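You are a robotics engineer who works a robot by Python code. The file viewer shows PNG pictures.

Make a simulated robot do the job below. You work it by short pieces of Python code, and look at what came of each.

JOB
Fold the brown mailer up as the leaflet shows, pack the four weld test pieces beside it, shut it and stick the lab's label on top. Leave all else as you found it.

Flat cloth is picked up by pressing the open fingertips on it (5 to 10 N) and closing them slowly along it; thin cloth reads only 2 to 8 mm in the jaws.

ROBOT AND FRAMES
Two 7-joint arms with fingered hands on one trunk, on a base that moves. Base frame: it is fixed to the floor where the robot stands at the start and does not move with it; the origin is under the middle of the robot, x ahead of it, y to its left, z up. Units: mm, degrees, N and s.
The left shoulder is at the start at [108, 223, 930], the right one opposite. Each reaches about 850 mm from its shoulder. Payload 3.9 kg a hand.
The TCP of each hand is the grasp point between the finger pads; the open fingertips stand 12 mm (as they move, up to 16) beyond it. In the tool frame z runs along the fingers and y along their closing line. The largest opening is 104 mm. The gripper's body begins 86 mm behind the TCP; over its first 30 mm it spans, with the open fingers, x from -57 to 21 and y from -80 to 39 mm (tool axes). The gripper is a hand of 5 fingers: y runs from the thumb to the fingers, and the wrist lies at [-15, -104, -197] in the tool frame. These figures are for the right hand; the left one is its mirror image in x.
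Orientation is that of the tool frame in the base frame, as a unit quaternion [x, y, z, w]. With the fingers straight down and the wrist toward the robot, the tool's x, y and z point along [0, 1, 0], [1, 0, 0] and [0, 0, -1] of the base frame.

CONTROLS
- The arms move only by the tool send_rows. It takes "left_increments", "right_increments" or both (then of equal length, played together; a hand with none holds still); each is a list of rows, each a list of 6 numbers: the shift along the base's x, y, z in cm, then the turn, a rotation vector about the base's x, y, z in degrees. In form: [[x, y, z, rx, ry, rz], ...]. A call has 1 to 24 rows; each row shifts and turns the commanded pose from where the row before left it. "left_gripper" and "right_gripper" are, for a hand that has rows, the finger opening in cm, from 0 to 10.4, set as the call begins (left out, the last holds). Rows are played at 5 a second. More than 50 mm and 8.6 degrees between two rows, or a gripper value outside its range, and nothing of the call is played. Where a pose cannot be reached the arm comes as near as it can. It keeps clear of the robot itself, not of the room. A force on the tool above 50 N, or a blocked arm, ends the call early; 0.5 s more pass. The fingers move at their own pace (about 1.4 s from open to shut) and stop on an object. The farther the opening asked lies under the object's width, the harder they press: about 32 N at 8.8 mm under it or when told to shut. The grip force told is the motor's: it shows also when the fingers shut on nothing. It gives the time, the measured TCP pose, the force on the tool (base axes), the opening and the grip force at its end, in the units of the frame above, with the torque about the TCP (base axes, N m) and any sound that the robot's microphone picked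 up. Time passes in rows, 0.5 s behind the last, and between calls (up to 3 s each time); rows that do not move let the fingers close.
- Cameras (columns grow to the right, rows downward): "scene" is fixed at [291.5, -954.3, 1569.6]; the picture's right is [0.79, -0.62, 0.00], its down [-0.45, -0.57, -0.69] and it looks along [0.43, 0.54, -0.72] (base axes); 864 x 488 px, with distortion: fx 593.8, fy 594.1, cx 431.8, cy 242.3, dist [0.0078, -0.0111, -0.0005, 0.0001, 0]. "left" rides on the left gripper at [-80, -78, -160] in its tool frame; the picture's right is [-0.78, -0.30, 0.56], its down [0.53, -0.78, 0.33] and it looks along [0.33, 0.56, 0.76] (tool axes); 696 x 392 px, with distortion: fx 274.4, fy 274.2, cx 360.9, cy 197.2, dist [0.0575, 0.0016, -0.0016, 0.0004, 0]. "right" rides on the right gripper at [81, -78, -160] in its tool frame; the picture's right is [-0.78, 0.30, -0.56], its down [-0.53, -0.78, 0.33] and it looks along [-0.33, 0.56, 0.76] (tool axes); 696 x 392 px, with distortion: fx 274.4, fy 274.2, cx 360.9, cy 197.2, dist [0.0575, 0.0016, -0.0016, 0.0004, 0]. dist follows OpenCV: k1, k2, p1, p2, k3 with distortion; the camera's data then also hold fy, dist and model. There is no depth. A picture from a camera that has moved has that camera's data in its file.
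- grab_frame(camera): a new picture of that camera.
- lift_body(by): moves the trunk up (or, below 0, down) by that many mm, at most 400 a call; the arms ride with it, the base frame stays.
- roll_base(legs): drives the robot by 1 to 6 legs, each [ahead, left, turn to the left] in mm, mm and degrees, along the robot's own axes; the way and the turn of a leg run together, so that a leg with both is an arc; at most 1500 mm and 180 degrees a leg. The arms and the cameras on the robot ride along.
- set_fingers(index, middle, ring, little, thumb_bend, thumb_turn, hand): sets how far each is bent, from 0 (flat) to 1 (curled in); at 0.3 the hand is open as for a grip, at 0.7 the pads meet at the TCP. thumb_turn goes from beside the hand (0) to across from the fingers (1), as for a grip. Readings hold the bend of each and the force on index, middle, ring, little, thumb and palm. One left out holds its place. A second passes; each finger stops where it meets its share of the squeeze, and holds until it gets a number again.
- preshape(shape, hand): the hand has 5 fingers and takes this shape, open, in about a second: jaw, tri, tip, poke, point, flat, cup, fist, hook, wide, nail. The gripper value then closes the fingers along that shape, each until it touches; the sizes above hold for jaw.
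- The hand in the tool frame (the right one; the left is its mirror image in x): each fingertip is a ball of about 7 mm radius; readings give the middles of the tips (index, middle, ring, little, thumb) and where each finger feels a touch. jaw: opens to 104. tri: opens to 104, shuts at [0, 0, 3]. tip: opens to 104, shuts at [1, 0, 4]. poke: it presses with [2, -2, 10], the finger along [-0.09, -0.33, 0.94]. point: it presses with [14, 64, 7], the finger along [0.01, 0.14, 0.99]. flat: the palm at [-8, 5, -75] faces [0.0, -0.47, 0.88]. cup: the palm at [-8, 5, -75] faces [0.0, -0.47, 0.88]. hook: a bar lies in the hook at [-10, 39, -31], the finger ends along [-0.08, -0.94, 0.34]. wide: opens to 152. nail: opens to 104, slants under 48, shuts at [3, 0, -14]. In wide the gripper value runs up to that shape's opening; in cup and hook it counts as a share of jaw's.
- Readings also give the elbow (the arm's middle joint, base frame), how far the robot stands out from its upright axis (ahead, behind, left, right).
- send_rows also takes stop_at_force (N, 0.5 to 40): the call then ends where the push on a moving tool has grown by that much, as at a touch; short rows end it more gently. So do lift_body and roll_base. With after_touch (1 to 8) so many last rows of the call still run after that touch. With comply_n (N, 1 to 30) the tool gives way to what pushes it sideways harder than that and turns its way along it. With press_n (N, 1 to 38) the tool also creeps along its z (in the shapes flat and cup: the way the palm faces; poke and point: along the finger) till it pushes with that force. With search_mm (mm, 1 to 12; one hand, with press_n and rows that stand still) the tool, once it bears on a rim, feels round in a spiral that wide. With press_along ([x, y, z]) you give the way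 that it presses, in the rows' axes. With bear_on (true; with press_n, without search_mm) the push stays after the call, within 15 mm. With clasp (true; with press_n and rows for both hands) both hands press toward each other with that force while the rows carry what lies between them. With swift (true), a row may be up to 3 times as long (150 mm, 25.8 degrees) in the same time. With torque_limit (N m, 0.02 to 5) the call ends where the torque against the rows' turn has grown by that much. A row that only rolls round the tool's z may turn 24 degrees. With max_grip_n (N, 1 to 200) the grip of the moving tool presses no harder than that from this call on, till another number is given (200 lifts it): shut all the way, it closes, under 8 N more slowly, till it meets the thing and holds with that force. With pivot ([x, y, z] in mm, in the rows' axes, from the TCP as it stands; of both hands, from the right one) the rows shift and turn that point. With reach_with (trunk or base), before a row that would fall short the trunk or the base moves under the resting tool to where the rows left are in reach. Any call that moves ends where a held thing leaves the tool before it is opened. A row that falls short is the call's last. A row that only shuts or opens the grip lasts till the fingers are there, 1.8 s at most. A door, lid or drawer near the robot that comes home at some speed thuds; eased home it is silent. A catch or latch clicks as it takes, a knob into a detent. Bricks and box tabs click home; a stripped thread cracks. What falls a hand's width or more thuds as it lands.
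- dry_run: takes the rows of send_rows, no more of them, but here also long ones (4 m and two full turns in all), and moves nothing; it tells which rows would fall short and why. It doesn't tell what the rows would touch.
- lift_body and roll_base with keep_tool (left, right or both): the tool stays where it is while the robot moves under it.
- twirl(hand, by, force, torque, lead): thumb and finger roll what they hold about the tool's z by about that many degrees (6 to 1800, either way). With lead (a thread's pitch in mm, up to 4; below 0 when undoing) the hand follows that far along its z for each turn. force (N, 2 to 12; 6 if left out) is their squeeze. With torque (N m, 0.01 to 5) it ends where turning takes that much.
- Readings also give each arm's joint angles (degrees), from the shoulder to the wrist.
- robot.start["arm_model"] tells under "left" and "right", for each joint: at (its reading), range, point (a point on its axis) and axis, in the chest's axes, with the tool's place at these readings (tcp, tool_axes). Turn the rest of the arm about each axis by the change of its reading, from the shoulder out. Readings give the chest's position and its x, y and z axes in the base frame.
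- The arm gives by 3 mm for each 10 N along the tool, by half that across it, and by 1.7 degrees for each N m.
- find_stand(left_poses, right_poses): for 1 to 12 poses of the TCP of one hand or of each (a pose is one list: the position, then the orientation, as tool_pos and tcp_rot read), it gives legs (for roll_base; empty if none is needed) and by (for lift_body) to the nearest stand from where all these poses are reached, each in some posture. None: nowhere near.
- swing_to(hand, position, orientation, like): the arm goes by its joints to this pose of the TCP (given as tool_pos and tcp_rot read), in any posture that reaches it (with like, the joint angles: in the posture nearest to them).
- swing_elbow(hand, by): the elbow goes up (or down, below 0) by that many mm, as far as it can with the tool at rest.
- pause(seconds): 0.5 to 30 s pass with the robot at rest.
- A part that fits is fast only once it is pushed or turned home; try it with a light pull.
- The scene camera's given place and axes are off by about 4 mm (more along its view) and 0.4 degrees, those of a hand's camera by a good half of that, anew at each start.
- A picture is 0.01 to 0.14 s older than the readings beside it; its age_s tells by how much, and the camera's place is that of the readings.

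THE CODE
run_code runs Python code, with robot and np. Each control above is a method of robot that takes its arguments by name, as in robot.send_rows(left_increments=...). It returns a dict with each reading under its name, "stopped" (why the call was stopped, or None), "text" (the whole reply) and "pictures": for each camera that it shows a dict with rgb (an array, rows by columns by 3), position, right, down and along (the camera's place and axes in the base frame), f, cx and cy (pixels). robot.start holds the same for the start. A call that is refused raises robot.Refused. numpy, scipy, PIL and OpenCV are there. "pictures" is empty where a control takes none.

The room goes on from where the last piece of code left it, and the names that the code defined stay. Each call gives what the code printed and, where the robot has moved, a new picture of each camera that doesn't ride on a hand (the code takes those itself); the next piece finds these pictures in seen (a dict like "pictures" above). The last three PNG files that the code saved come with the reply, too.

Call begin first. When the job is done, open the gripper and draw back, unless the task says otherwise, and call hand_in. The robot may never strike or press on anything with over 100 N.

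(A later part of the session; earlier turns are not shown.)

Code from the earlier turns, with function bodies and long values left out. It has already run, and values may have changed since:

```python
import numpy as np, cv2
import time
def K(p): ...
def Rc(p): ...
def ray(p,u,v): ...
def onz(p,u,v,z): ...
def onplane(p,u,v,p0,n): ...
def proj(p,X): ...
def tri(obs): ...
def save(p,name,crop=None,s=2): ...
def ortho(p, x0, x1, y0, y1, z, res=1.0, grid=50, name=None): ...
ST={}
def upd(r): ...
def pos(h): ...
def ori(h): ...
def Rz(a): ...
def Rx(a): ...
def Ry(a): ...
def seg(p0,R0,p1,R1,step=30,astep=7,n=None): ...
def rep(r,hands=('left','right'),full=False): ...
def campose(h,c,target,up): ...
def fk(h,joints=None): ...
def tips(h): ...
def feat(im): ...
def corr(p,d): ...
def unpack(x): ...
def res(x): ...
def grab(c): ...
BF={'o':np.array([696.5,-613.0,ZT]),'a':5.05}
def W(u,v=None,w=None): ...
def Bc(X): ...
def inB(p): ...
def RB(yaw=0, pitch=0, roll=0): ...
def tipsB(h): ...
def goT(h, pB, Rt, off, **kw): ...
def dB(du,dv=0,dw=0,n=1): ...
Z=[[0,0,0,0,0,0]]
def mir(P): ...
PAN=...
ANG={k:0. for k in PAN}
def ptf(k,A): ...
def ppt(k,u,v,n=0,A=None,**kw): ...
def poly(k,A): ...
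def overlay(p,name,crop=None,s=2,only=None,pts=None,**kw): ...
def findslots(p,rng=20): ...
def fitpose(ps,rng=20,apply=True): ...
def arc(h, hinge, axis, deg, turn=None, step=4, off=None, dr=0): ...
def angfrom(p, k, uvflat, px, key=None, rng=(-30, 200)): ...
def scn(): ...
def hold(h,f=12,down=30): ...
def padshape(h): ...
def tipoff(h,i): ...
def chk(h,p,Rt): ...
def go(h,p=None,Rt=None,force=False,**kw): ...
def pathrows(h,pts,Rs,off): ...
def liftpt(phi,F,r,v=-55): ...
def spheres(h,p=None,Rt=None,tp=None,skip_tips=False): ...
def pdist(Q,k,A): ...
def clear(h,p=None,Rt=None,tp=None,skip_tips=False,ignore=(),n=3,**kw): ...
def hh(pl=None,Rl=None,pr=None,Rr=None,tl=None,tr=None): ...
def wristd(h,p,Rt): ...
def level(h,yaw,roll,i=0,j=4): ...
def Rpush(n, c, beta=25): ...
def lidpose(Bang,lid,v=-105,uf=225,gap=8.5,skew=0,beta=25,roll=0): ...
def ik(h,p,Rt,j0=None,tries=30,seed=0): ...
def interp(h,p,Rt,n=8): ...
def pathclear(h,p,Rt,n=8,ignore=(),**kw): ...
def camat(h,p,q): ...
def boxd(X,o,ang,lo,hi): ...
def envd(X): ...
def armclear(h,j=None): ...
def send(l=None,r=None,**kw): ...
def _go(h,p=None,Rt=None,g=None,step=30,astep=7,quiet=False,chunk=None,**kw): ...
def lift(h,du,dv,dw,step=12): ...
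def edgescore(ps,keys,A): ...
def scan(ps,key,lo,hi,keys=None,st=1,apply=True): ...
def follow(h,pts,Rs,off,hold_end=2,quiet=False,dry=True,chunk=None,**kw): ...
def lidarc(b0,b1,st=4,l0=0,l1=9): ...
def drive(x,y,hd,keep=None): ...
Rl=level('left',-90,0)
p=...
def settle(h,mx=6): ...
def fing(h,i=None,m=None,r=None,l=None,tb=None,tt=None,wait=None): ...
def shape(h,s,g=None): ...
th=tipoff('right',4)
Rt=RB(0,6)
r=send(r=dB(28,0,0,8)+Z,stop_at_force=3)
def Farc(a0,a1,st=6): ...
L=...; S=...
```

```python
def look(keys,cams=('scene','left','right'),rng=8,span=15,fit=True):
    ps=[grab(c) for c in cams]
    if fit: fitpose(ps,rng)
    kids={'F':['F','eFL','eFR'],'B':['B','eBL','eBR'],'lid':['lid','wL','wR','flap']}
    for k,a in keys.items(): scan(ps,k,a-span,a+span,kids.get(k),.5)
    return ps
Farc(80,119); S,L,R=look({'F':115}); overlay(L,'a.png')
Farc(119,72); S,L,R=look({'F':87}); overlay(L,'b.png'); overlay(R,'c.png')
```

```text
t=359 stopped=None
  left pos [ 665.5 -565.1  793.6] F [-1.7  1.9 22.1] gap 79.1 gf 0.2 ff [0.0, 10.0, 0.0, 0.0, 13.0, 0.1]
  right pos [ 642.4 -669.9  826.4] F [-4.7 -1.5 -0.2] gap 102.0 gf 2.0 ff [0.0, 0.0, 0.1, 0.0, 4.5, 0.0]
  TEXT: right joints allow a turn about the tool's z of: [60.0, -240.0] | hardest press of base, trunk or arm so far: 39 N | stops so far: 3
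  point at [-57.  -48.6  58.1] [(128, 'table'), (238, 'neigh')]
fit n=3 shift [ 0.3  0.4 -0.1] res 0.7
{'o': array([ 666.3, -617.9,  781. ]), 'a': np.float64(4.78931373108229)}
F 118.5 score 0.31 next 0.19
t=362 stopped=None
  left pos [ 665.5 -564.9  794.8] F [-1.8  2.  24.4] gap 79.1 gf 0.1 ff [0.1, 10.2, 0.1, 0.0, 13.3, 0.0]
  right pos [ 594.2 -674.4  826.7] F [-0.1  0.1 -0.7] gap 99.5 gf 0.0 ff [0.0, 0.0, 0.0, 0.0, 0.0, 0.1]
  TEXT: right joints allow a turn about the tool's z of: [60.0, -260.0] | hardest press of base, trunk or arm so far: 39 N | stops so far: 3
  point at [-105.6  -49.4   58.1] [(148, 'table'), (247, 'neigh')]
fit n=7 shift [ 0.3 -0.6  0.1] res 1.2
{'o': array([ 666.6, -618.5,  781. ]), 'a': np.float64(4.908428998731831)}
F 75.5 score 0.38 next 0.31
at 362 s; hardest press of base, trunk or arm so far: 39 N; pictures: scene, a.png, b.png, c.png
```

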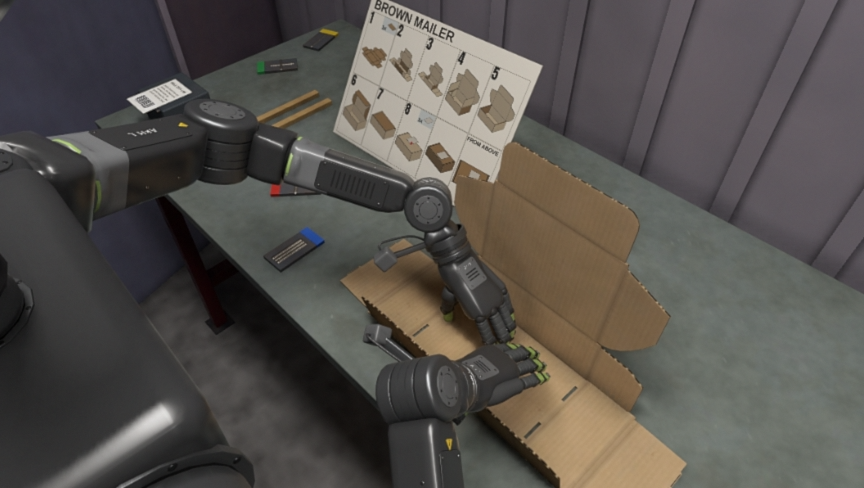

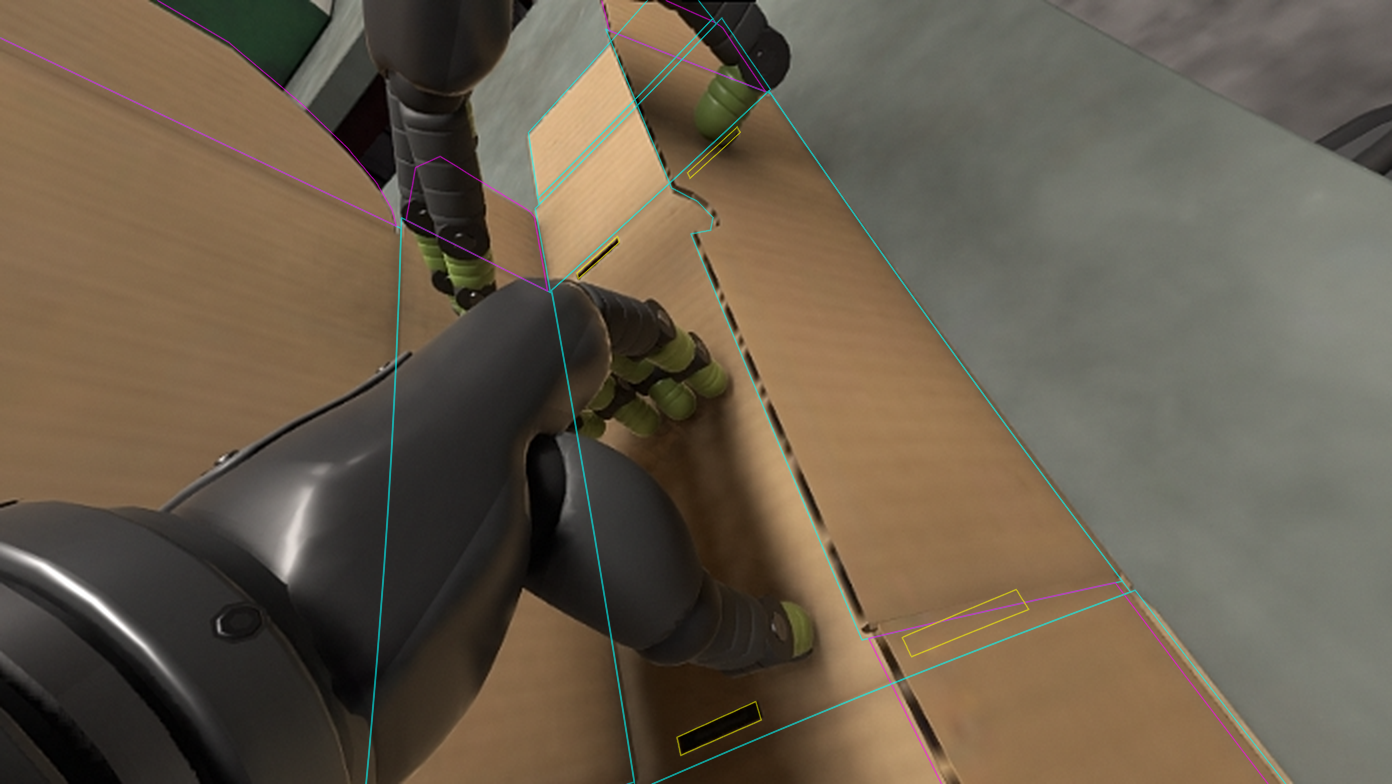

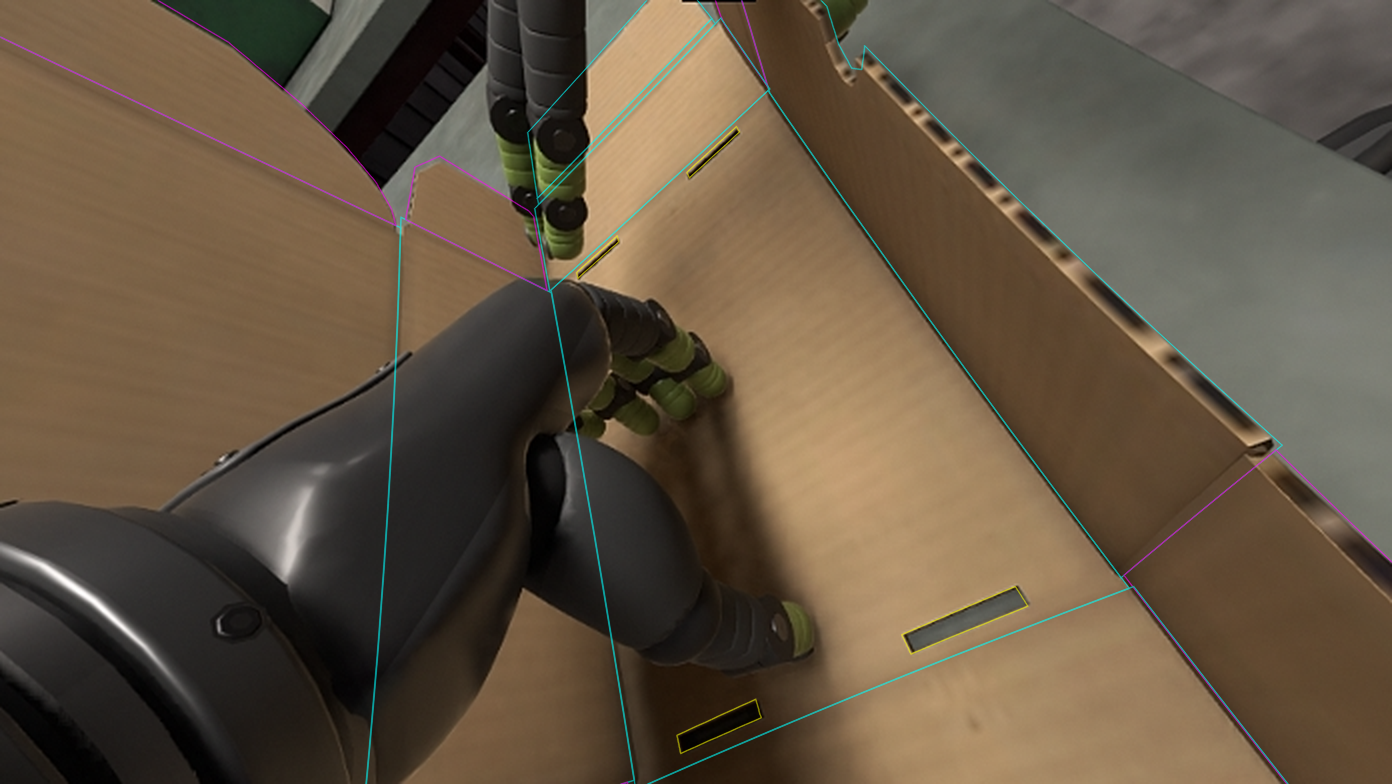

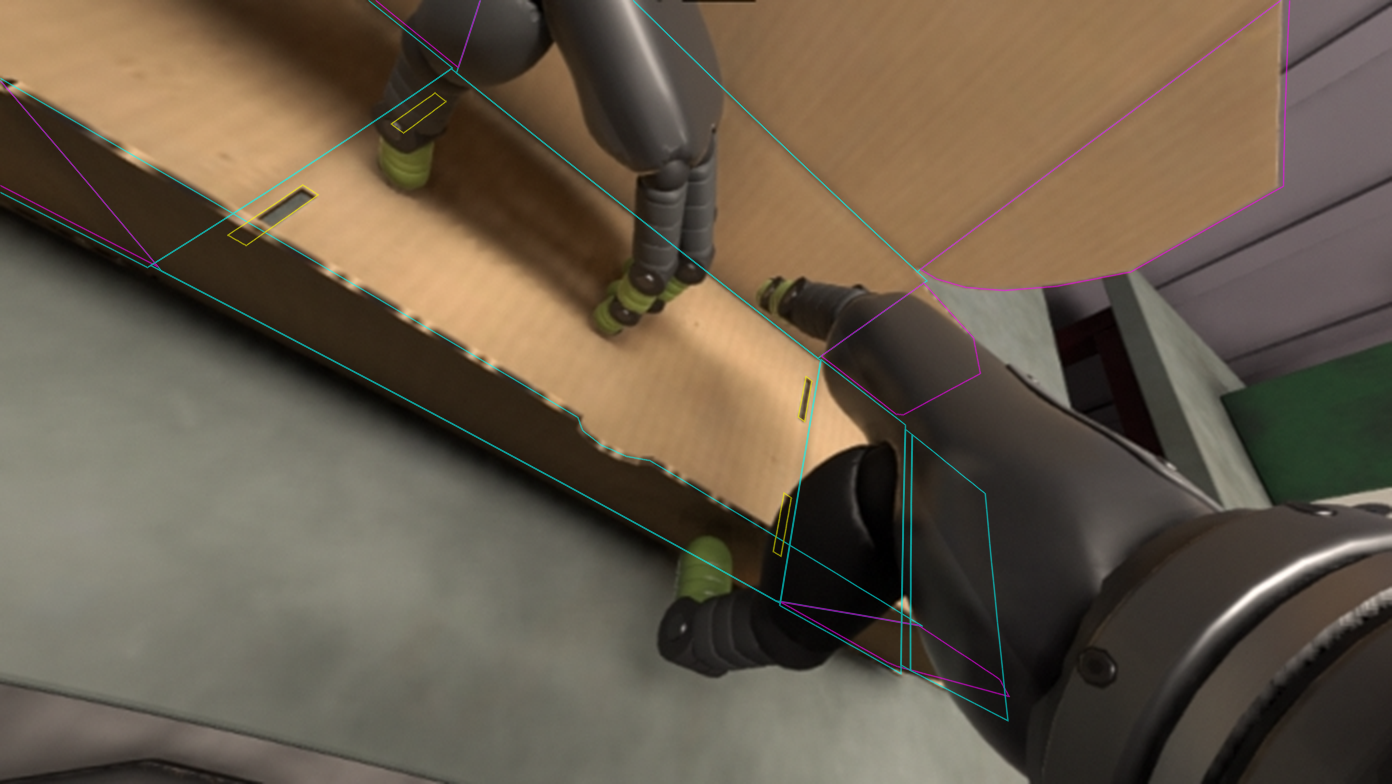

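```python
fing('right',0.24,0.24,0.24,0.24)
print(clear('left',ignore=('floor','table'),F=135),clear('right',W(ppt('F',-139,-50,-8.5,F=135))-Rt.apply(th),Rt,F=135))
Farc(72,129); upd(robot.pause(seconds=5)); rep(ST); S,L,R=look({'F':125}); overlay(L,'a.png')
Farc(129,72); S,L,R=look({'F':87}); overlay(L,'b.png')
```

```text
right bend [0.25, 0.24, 0.24, 0.25, 0.43, 1.0] tips [[6.3, 66.9, -1.3], [-11.0, 69.5, 3.3], [-28.2, 68.1, -3.0], [-45.4, 59.2, -21.1], [0.9, -28.0, -14.7]]
[(9, 'F', 'prox'), (16, 'oL', 'ttip'), (18, 'eFL', 'tm')] [(0, 'F', 'ttip'), (20, 'B', 'tip'), (34, 'floor', 'tip')]
t=367 stopped=None
  left pos [ 665.7 -565.2  794.8] F [-0.8  1.5 22.7] gap 79.4 gf 0.1 ff [0.0, 9.5, 0.1, 0.1, 13.4, 0.0]
  right pos [ 651.2 -671.6  822. ] F [-4.8  0.   2.4] gap 82.6 gf 2.1 ff [0.0, 0.0, 0.0, 0.0, 4.9, 0.0]
  TEXT: right joints allow a turn about the tool's z of: [60.0, -240.0] | hardest press of base, trunk or arm so far: 39 N | stops so far: 3
  point at [-48.9 -50.7  53.7] [(125, 'table'), (237, 'neigh')]
t=372 stopped=None
  left pos [ 665.5 -564.9  794.6] F [-0.7  1.7 24.6] gap 78.4 gf 0.1 ff [0.1, 11.0, 0.0, 0.0, 14.0, 0.1]
  right pos [ 652.  -670.9  822.5] F [-3.  -1.2  1. ] gap 82.2 gf 1.6 ff [0.0, 0.0, 0.0, 0.0, 3.2, 0.0]
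  TEXT: hardest press of base, trunk or arm so far: 39 N | stops so far: 3
fit n=3 shift [ 0.4  0.5 -0.1] res 0.5
{'o': array([ 667. , -617.9,  781. ]), 'a': np.float64(4.847134976348288)}
F 128.0 score 0.31 next 0.24
t=374 stopped=None
  left pos [ 665.9 -564.7  794.9] F [-0.7  2.  25.5] gap 79.7 gf 0.2 ff [0.1, 10.9, 0.0, 0.0, 14.2, 0.0]
  right pos [ 594.5 -676.8  825.1] F [-0.1 -0.7 -0.4] gap 81.5 gf 0.2 ff [0.0, 0.1, 0.1, 0.1, 0.0, 0.0]
  TEXT: right joints allow a turn about the tool's z of: [60.0, -260.0] | hardest press of base, trunk or arm so far: 39 N | stops so far: 3
  point at [-106.2  -51.7   56.7] [(148, 'table'), (245, 'neigh')]
fit n=2 shift [-0.5 -0.1  0.5] res 0.8
{'o': array([ 666.5, -618.1,  781. ]), 'a': np.float64(5.336421057950205)}
F 101.0 score 0.37 next 0.28
at 374 s; hardest press of base, trunk or arm so far: 39 N; pictures: scene, a.png, b.png
```

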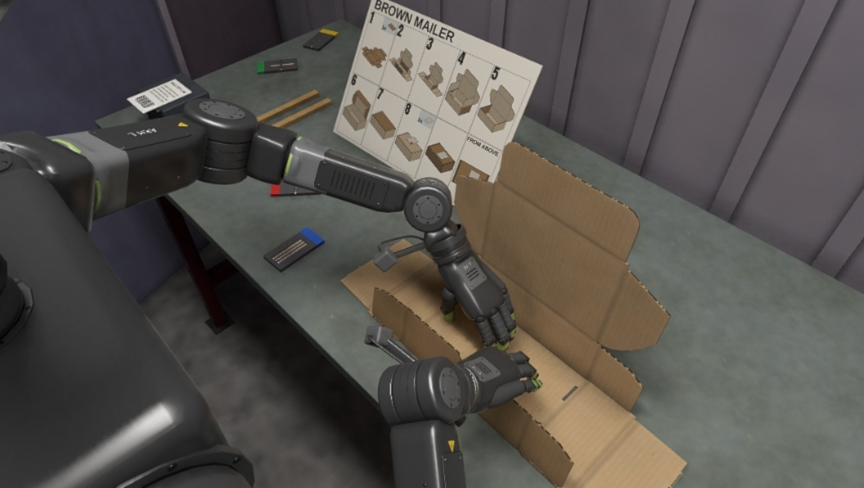

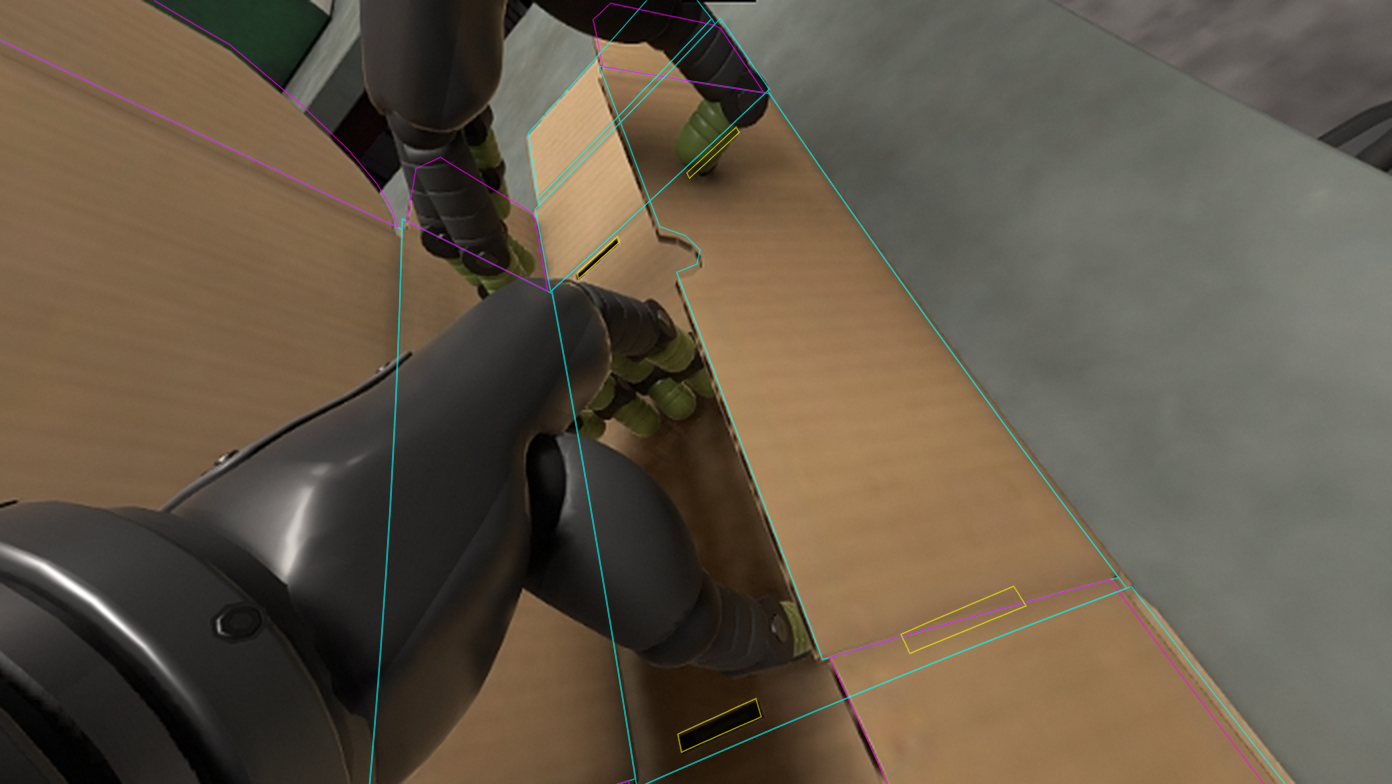

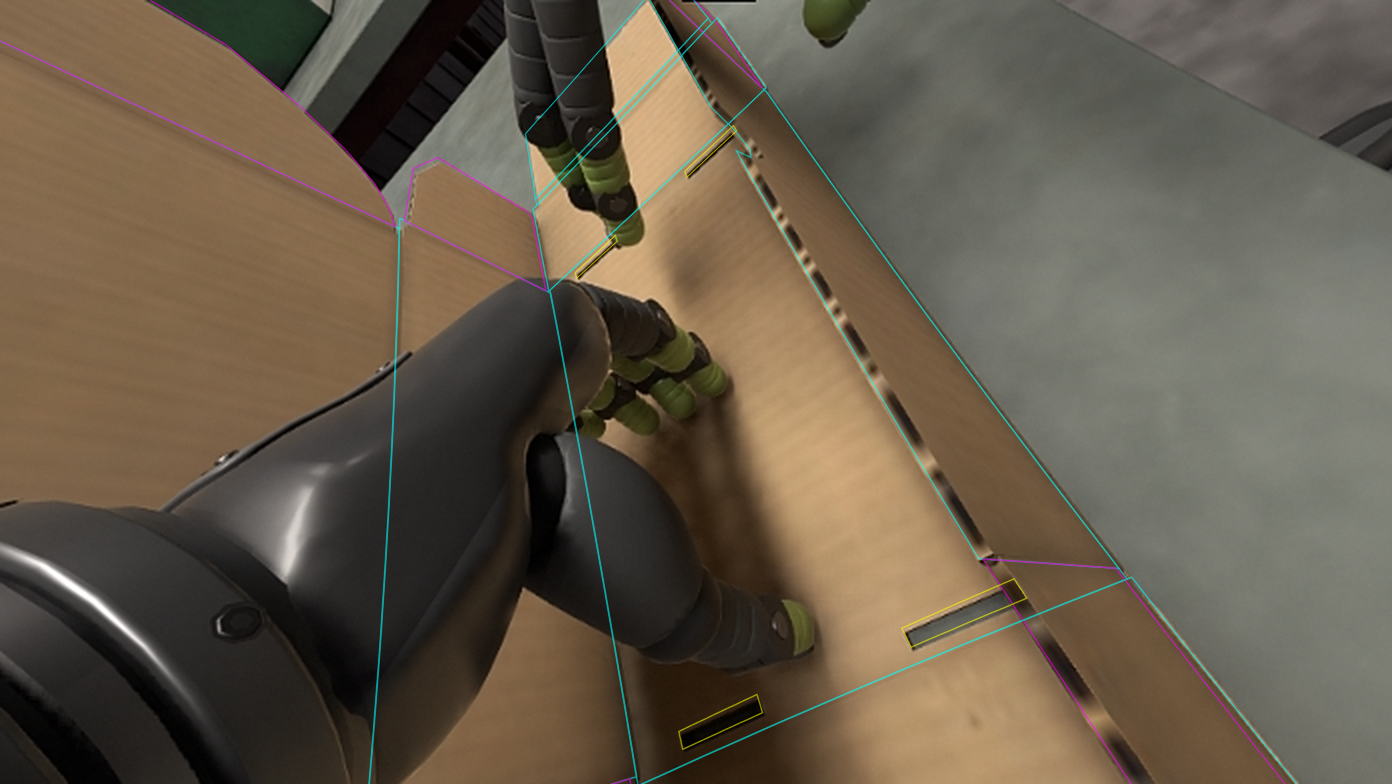

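```python
BF['a']=4.85; BF['o']=np.array([666.7,-618.2,781.])
upd(robot.pause(seconds=3)); S,L,R=look({'F':100},fit=False)
midr=tipoff('right',1); Rt=RB(0,6)
def Fpull(a0,a1,st=6):
    aa=np.linspace(a0,a1,max(2,int(abs(a1-a0)/st)+1))[1:]
    return follow('right',[ppt('F',-139,-62,7.5,F=a) for a in aa],Rt,midr)
goT('right',ppt('F',-139,-62,7.5,F=112),Rt,midr,quiet=True)
Fpull(112,64); upd(robot.pause(seconds=3)); rep(ST); Fpull(64,106); S,L,R=look({'F':92},fit=False); overlay(L,'a.png')
```

```text
F 100.5 score 0.34 next 0.22
t=381 stopped=None
  left pos [ 665.7 -565.3  794.7] F [-1.1  0.2 25. ] gap 78.3 gf 0.1 ff [0.0, 10.5, 0.0, 0.0, 13.9, 0.0]
  right pos [ 505.  -684.3  834.3] F [1.7 0.2 0.7] gap 81.8 gf 0.8 ff [1.1, 0.1, 0.1, 0.1, 0.0, 0.0]
  TEXT: right joints allow a turn about the tool's z of: [50.0, -320.0] | hardest press of base, trunk or arm so far: 39 N | stops so far: 3
  point at [-97.8 -62.8  56.9] [(200, 'table'), (271, 'neigh')]
t=384 stopped=None
  left pos [ 665.5 -564.9  794.8] F [-0.9  0.8 23. ] gap 78.3 gf 0.1 ff [0.1, 11.6, 0.0, 0.0, 13.1, 0.1]
  right pos [ 504.9 -684.1  834.4] F [ 1.2  0.3 -0.6] gap 78.5 gf 0.7 ff [0.6, 0.1, 0.0, 0.1, 0.0, 0.0]
  TEXT: hardest press of base, trunk or arm so far: 39 N | stops so far: 3
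t=386 stopped=None
  left pos [ 665.7 -564.8  794.8] F [-0.8  1.6 24.7] gap 78.6 gf 0.0 ff [0.0, 11.0, 0.0, 0.0, 13.7, 0.0]
  right pos [ 547.4 -679.1  835.6] F [-0.1 -1.  -0.3] gap 78.5 gf 0.1 ff [0.0, 0.1, 0.0, 0.1, 0.0, 0.1]
  TEXT: right joints allow a turn about the tool's z of: [60.0, -300.0] | hardest press of base, trunk or arm so far: 39 N | stops so far: 3
  point at [-55.1 -61.4  58.2] [(175, 'table'), (259, 'neigh')]
F 91.0 score 0.35 next 0.29
at 386 s; hardest press of base, trunk or arm so far: 39 N; pictures: scene, a.png
```

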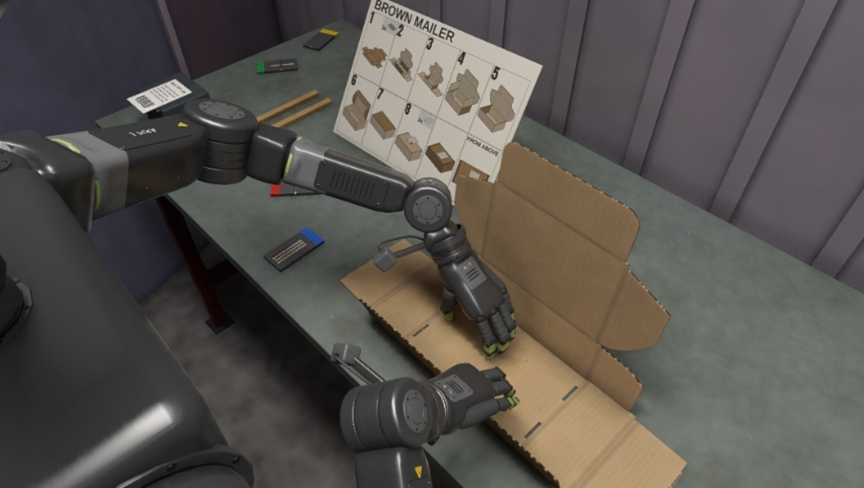

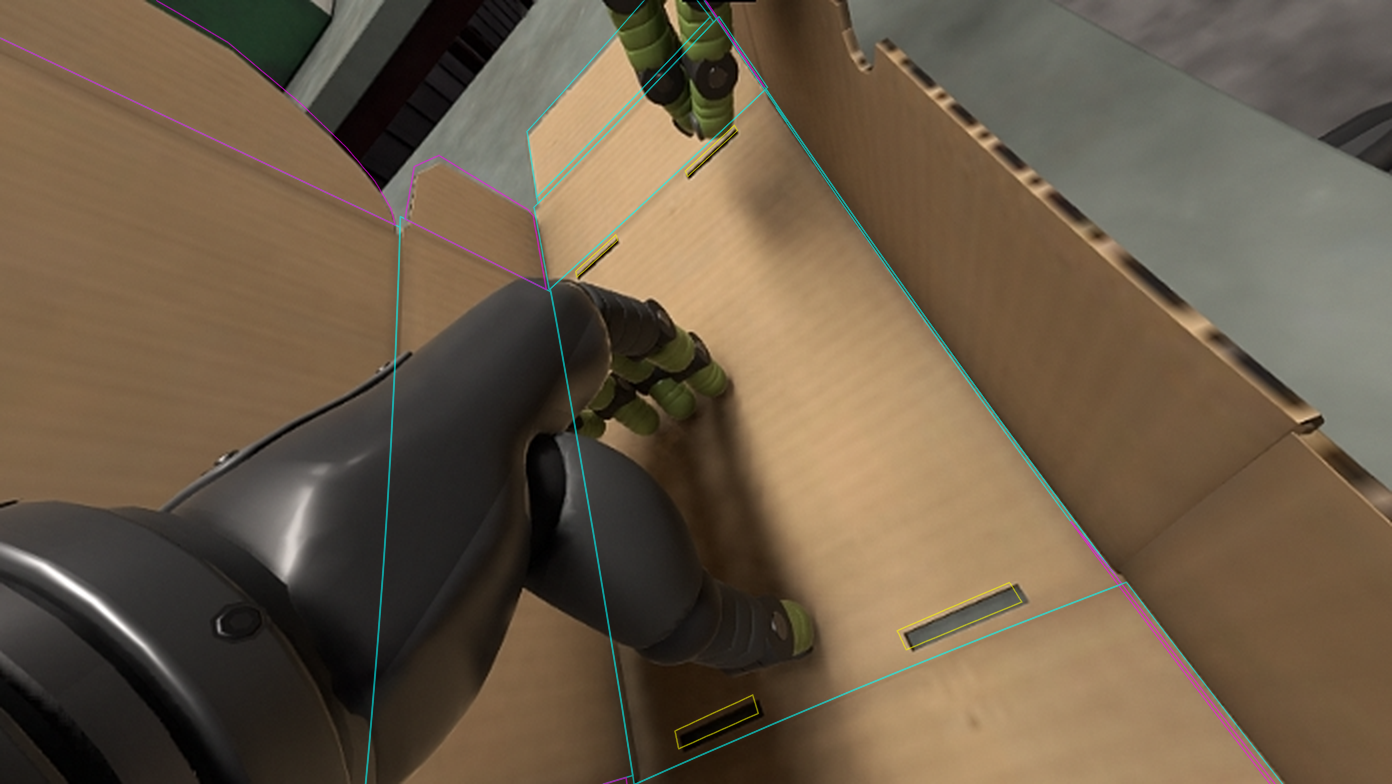

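```python
goT('right',ppt('F',-139,-50,-8.5,F=66),Rt,th,quiet=True,step=12)
Farc(66,116); upd(robot.pause(seconds=5)); rep(ST); S,L,R=look({'F':115},fit=False,span=6)
Farc(116,76); S,L,R=look({'F':88},cams=('scene','left','right'),fit=False); overlay(L,'a.png'); overlay(R,'b.png')
```

```text
t=389 stopped=None
  left pos [ 665.4 -565.4  794.7] F [-1.1  1.5 24.3] gap 78.2 gf 0.0 ff [0.1, 10.5, 0.0, 0.1, 14.0, 0.0]
  right pos [ 637.  -669.3  829.5] F [-4.   0.2  0.3] gap 79.3 gf 1.4 ff [0.1, 0.0, 0.1, 0.0, 2.8, 0.1]
  TEXT: right joints allow a turn about the tool's z of: [60.0, -240.0] | hardest press of base, trunk or arm so far: 39 N | stops so far: 3
  point at [-63.  -47.7  61.1] [(130, 'table'), (239, 'neigh')]
t=394 stopped=None
  left pos [ 665.7 -564.9  794.8] F [-0.7  1.9 24.8] gap 78.9 gf 0.0 ff [0.1, 10.9, 0.1, 0.0, 13.7, 0.0]
  right pos [ 637.2 -669.1  829.6] F [-1.8 -0.1  0.1] gap 79.3 gf 1.4 ff [0.0, 0.0, 0.0, 0.0, 2.5, 0.0]
  TEXT: hardest press of base, trunk or arm so far: 39 N | stops so far: 3
F 115.0 score 0.29 next 0.18
t=397 stopped=None
  left pos [ 665.7 -565.4  794.6] F [-1.   0.8 23.9] gap 77.2 gf 0.0 ff [0.0, 10.9, 0.0, 0.1, 13.6, 0.1]
  right pos [ 600.4 -677.2  828.3] F [-0.7  0.2  0. ] gap 78.5 gf 0.0 ff [0.0, 0.0, 0.0, 0.0, 0.1, 0.0]
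  TEXT: right joints allow a turn about the tool's z of: [60.0, -260.0] | hardest press of base, trunk or arm so far: 39 N | stops so far: 3
  point at [-100.2  -52.2   59.7] [(146, 'table'), (241, 'neigh')]
F 87.0 score 0.36 next 0.31
at 397 s; hardest press of base, trunk or arm so far: 39 N; pictures: scene, a.png, b.png
```

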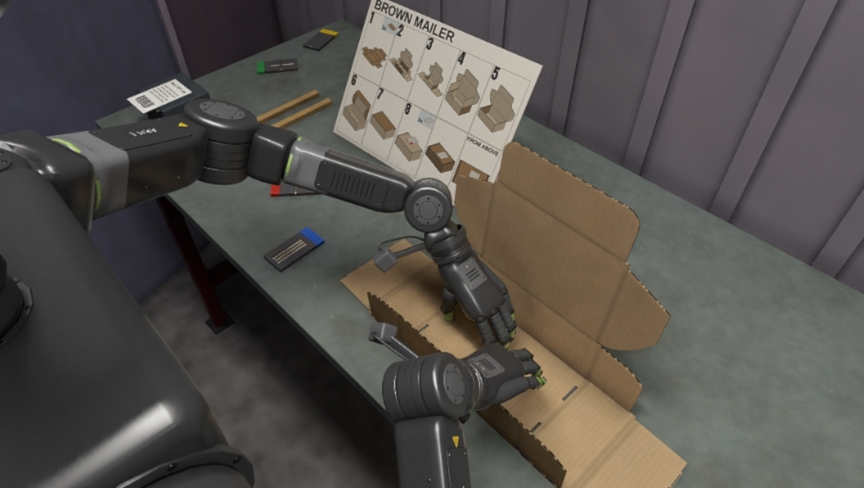

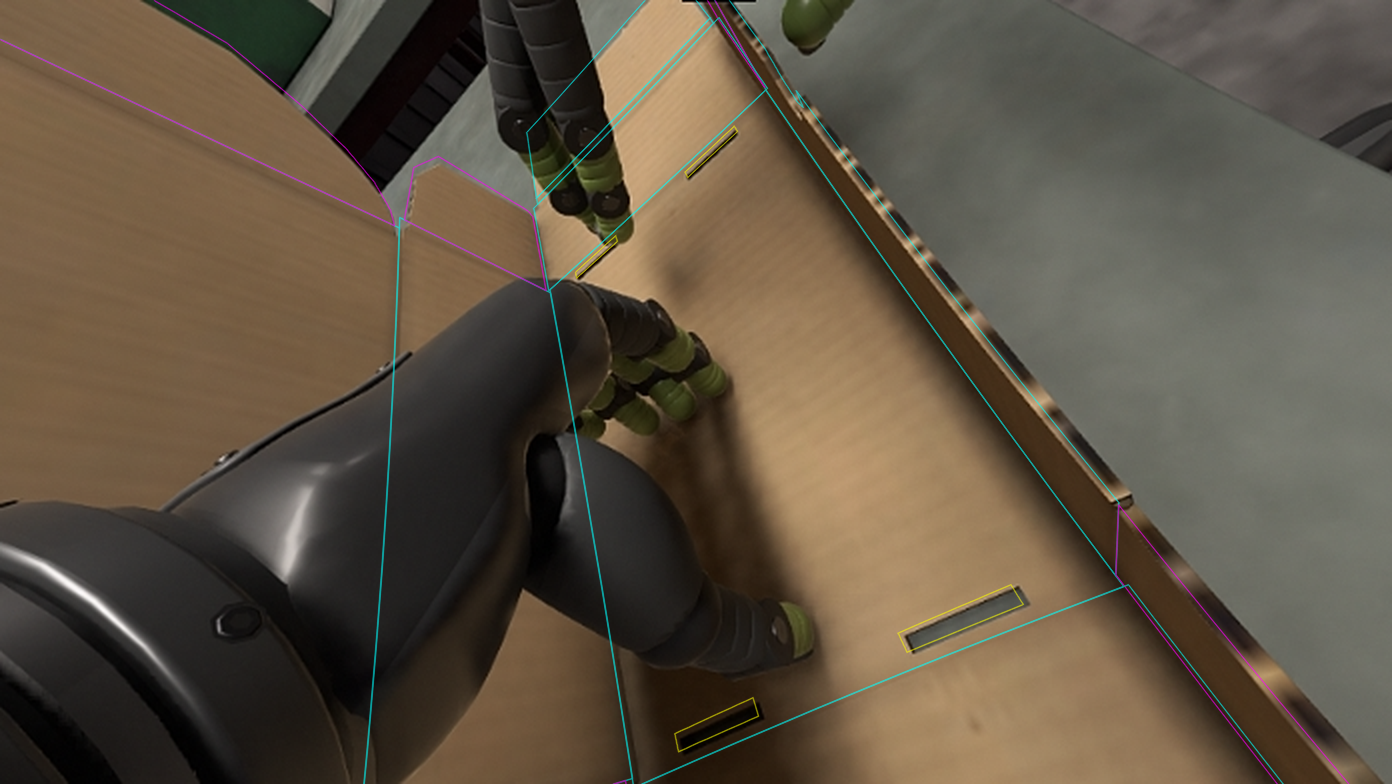

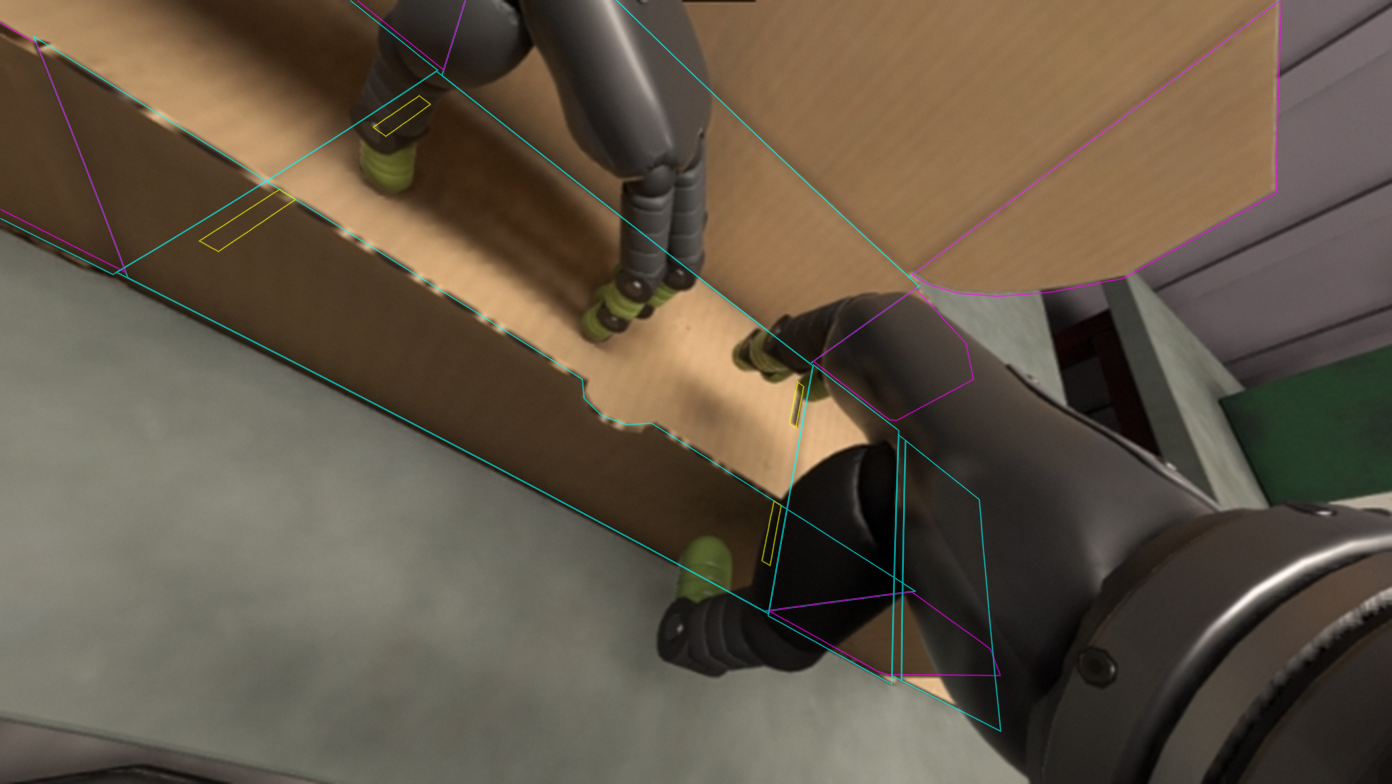

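```python
ANG['F']=88
lift('right',-10,0,70); goT('right',[-150,-190,150],RB(25,10),th,quiet=True)
shape('right','poke'); POKE={'right':np.array(ST['right_fingertips'])}; POKE['left']=POKE['right']*[-1,1,1]; print(POKE['right'])
def fastclear(h,q,Rt,tp,off,A,push,slack=0):
    p=W(q)-Rt.apply(off); X,rad,nm=spheres(h,p,Rt,tp); Q=Bc(X); best=(999,'','')
    near=np.linalg.norm(Q-np.array(q),axis=1)
    for k in PAN:
        d=pdist(Q,k,A)-rad
        if k in push: d=np.where(near<3,99,np.where(near<30,d+8,d))
        i=np.argmin(d); best=min(best,(float(d[i]),k,nm[i]))
    d=Q[:,2]-rad; d=np.where(near<30,d+10,d); i=np.argmin(d); best=min(best,(float(d[i]),'table',nm[i]))
    for k,v in envd(X).items():
        if k!='table': i=np.argmin(v-rad); best=min(best,(float((v-rad)[i])-15,k,nm[i]))
    o='left' if h=='right' else 'right'; a,ra,na=spheres(o); D=np.linalg.norm(X[:,None]-a[None],axis=2)-rad[:,None]-ra[None]; best=min(best,(float(D.min())-10,'otherhand',nm[D.min(1).argmin()]))
    return best,wristd(h,p,Rt),Bc(p+Rt.apply([-15 if h=='right' else 15,-104,-197]))
def search(h,states,tp,off,push,yaws,pitches,rolls=(0,),top=5,wmin=130,dmax=590):
    out=[]
    for y in yaws:
        for pi in pitches:
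            for ro in rolls:
                Rt=RB(y,pi,ro); rs=[fastclear(h,q,Rt,tp,off,dict(ANG,**a),push) for q,a in states]
                c=min(r[0] for r in rs); wd=[r[1] for r in rs]; wz=min(r[2][2] for r in rs)
                out.append((min(c[0],15)-max(0,max(wd)-dmax)*.2-max(0,275-min(wd))*.2-max(0,wmin-wz)*.2+c[0]*.02,(y,pi,ro),round(c[0]),c[1:],min(wd),max(wd),round(wz)))
    out.sort(key=lambda x:-x[0])
    for o in out[:top]: print(o[1:])
    return out[0][1]
def earpt(k,e,r=56,hgt=42,gap=9.5):
    su=-1 if k[1]=='F' else 1; sv=1 if k[2]=='L' else -1
    return ppt(k,su*(79+hgt),sv*(120.5+r),-gap,**{k:e})
t0=time.time()
for k,es in[('eFR',(0,30,60)),('eFR',(60,90,122)),('eBR',(0,30,60)),('eBR',(60,90,122))]:
    print(k,es); search('right',[(earpt(k,e),{k:e}) for e in es],POKE['right'],POKE['right'][0],[k],range(0,121,20),(10,25,40),(-20,0,20),top=3)
print(time.time()-t0)
```

```text
[[  2.4   0.1   2.9]
 [ -9.   -3.9 -46.3]
 [-24.6  -6.8 -55. ]
 [-37.6  -9.1 -62.2]
 [  6.   -3.8 -41.4]]
eFR (0, 30, 60)
((100, 40, -20), 6, ('eFR', 'pip'), 500, 530, 125)
((120, 40, -20), 6, ('eFR', 'pip'), 550, 585, 125)
((80, 40, 0), 4, ('eFR', 'pip'), 494, 525, 129)
eFR (60, 90, 122)
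((40, 40, 20), 6, ('eFR', 'tip_ip'), 463, 473, 117)
((60, 40, 20), 5, ('eFR', 'pip'), 520, 531, 117)
((40, 25, 20), 3, ('eFR', 'pip'), 444, 453, 166)
eBR (0, 30, 60)
((0, 10, 20), 9, ('eBR', 'ttip'), 423, 473, 204)
((0, 25, 20), 9, ('eBR', 'pip'), 416, 463, 163)
((20, 10, 20), 7, ('eBR', 'pip'), 460, 512, 204)
eBR (60, 90, 122)
((20, 40, 20), 7, ('eBR', 'pip'), 454, 470, 119)
((100, 40, -20), 3, ('eBR', 'pip'), 566, 588, 128)
((0, 25, 20), 3, ('eBR', 'pip'), 405, 416, 168)
2.7822580337524414
at 404 s; hardest press of base, trunk or arm so far: 39 N; pictures: scene
```

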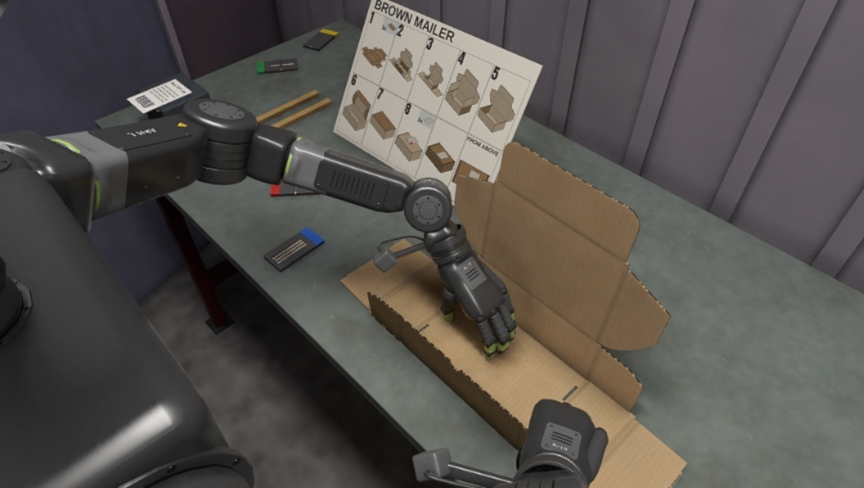

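```python
shape('right','point'); PT={'right':np.array(ST['right_fingertips'])}; PT['left']=PT['right']*[-1,1,1]; print(PT['right'],ST['right_bend'])
for k,es in[('eFR',(0,30,60,90,122)),('eFR',(0,30,60)),('eFR',(60,90,122)),('eBR',(0,30,60,90,122)),('eBR',(0,30,60)),('eBR',(60,90,122))]:
    print(k,es); search('right',[(earpt(k,e,hgt=46),{k:e}) for e in es],PT['right'],PT['right'][0],[k],range(0,121,15),(-10,5,20,35),(-20,0,20),top=3)
L=grab('left'); R=grab('right'); save(R,'a.png')
```

```text
[[ 14.1  63.2   0.2]
 [ -9.2  -7.6 -57.6]
 [-25.6  -9.9 -63.1]
 [-37.   -9.8 -66.3]
 [ 17.8  30.5 -27. ]] [0.28, 1.0, 1.0, 1.0, 0.98, 0.87]
eFR (0, 30, 60, 90, 122)
((90, 20, -20), 13, ('eFR', 'mid'), 460, 489, 173)
((60, 20, 0), 12, ('eFR', 'pip'), 420, 448, 175)
((105, 5, -20), 11, ('eFR', 'mid'), 455, 495, 227)
eFR (0, 30, 60)
((0, 20, 20), 19, ('eFR', 'mid'), 322, 343, 155)
((60, 20, -20), 18, ('eFR', 'mid'), 370, 394, 173)
((30, 20, 0), 18, ('eFR', 'mid'), 336, 360, 175)
eFR (60, 90, 122)
((60, 20, 20), 19, ('eFR', 'mid'), 502, 514, 157)
((120, 20, -20), 19, ('eFR', 'mid'), 574, 584, 175)
((90, 20, 0), 18, ('eFR', 'mid'), 534, 545, 177)
eBR (0, 30, 60, 90, 122)
((45, -10, 20), 9, ('eBR', 'mid'), 491, 565, 248)
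((30, -10, 20), 7, ('eBR', 'mid'), 452, 524, 248)
((45, 5, 20), 6, ('eBR', 'mid'), 484, 560, 207)
eBR (0, 30, 60)
((45, -10, 20), 9, ('eBR', 'mid'), 510, 565, 248)
((60, -10, 20), 11, ('eBR', 'mid'), 550, 604, 248)
((30, -10, 20), 7, ('eBR', 'mid'), 470, 524, 248)
eBR (60, 90, 122)
((60, 20, 20), 19, ('eBR', 'mid'), 548, 573, 158)
((45, 20, 20), 17, ('eBR', 'mid'), 495, 520, 158)
((45, 5, 20), 16, ('eBR', 'mid'), 484, 506, 211)
at 407 s; hardest press of base, trunk or arm so far: 39 N; pictures: scene, a.png
```

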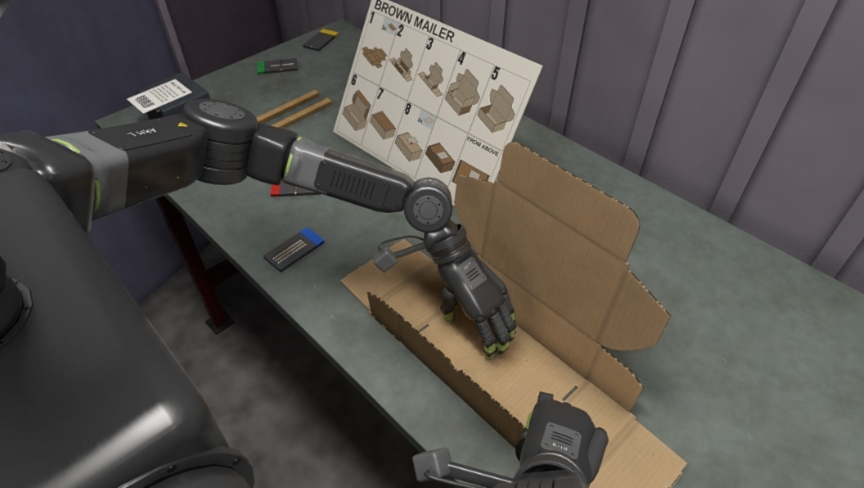

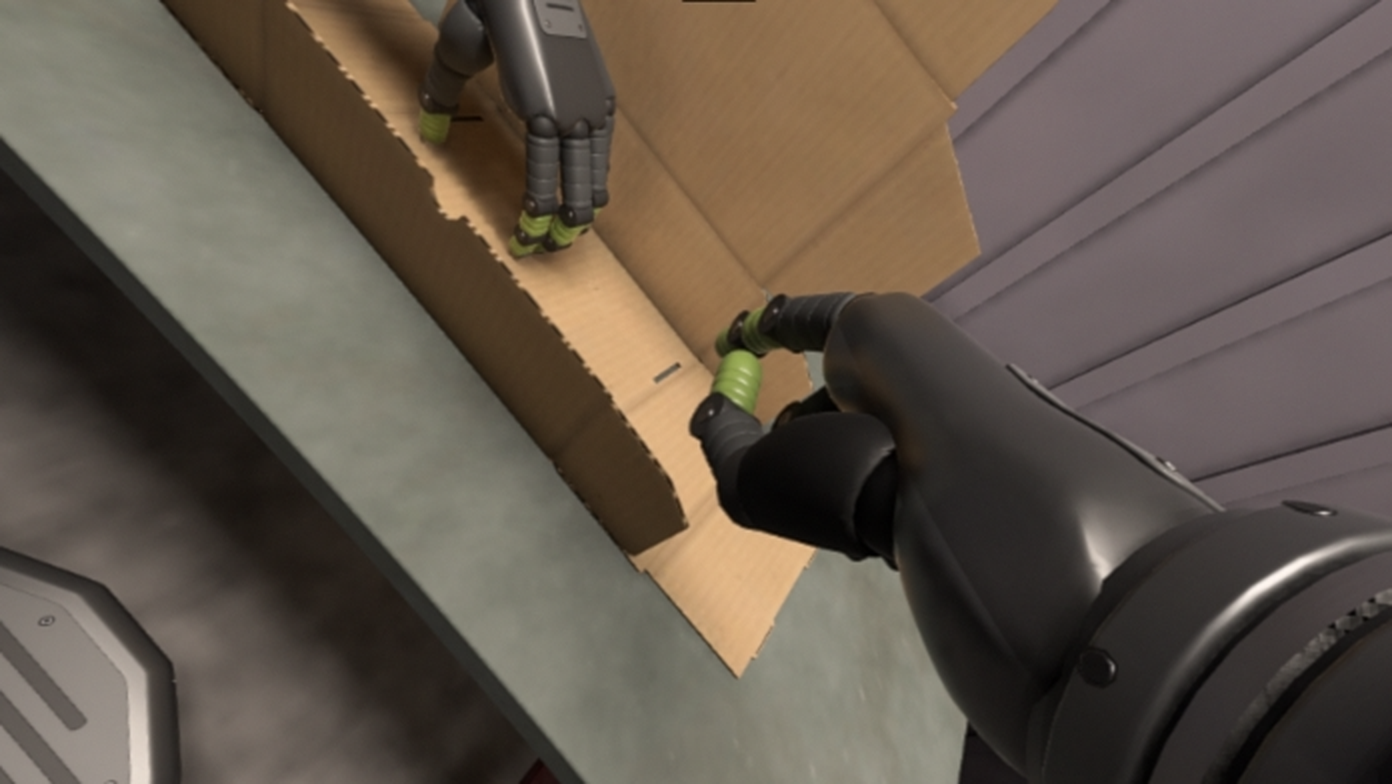

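```python
def earpath(k,es,keyR,**kw):
    es=np.array(es,float); ke=[x[0] for x in keyR]; sg=1 if k[2]=='R' else -1
    Rs=[RB(*[sg*np.interp(e,ke,[x[1][0] for x in keyR]),np.interp(e,ke,[x[1][1] for x in keyR]),sg*np.interp(e,ke,[x[1][2] for x in keyR])]) for e in es]
    return [earpt(k,e,hgt=46,**kw) for e in es],Rs
def safe_go(h,p,Rt,minc=8,ignore=(),**kw):
    c=pathclear(h,p,Rt,max(6,int(np.linalg.norm(np.array(p)-pos(h))/15)),ignore=ignore)
    if c[0][0]<minc or c[1][0]<20: raise RuntimeError('path not clear %s'%(c,))
    return go(h,p,Rt,quiet=True,**kw)
def safe_goT(h,q,Rt,off,**kw): return safe_go(h,W(q)-Rt.apply(off),Rt,**kw)
KB=[(-20,(45,-10,20)),(50,(45,-10,20)),(122,(50,5,20))]
KF=[(-20,(30,15,0)),(0,(30,15,0)),(122,(70,15,0))]
tp=PT['right']; off=tp[0]
pts,Rs=earpath('eBR',np.arange(0,123,15),KB)
for e,q,Rt in zip(np.arange(0,123,15),pts,Rs): print(e,fastclear('right',q,Rt,tp,off,dict(ANG,eBR=e),['eBR'])[:2])
pts,Rs=earpath('eBR',[-8],KB); print(pts)
safe_goT('right',[20,-260,130],Rs[0],off)
safe_goT('right',pts[0]+[0,-50,10],Rs[0],off)
safe_goT('right',pts[0],Rs[0],off,minc=2,step=12); rep(ST); print(armclear('right'))
S,L,R=look({},fit=False); overlay(R,'a.png')
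```

```text
0 ((9.009469954806464, 'eBR', 'mid'), 565)
15 ((10.688614421038451, 'eBR', 'ttip'), 551)
30 ((12.331813608583833, 'eBR', 'ttip'), 537)
45 ((13.664281672230118, 'eBR', 'mid'), 523)
60 ((14.733277758500826, 'eBR', 'mid'), 511)
75 ((15.795621906758996, 'eBR', 'mid'), 501)
90 ((16.675428919513017, 'eBR', 'mid'), 496)
105 ((17.19590064811816, 'eBR', 'mid'), 495)
120 ((17.183724078512988, 'eBR', 'mid'), 499)
[array([  99.8, -174.6,   46. ])]
t=412 stopped=None
  left pos [ 666.6 -565.4  794. ] F [-3.2  3.4 25.3] gap 77.7 gf 0.0 ff [0.0, 12.4, 0.0, 0.1, 12.6, 0.0]
  right pos [ 749.8 -841.3  832.5] F [ 0.5 -0.4 -0.4] gap 0.2 gf 0.1 ff [0.1, 0.0, 0.0, 0.0, 0.0, 0.1]
  TEXT: right joints allow a turn about the tool's z of: [150.0, -30.0] | hardest press of base, trunk or arm so far: 39 N | stops so far: 3
[(179, 'table'), (184, 'neigh')]
at 412 s; hardest press of base, trunk or arm so far: 39 N; pictures: scene, a.png
```

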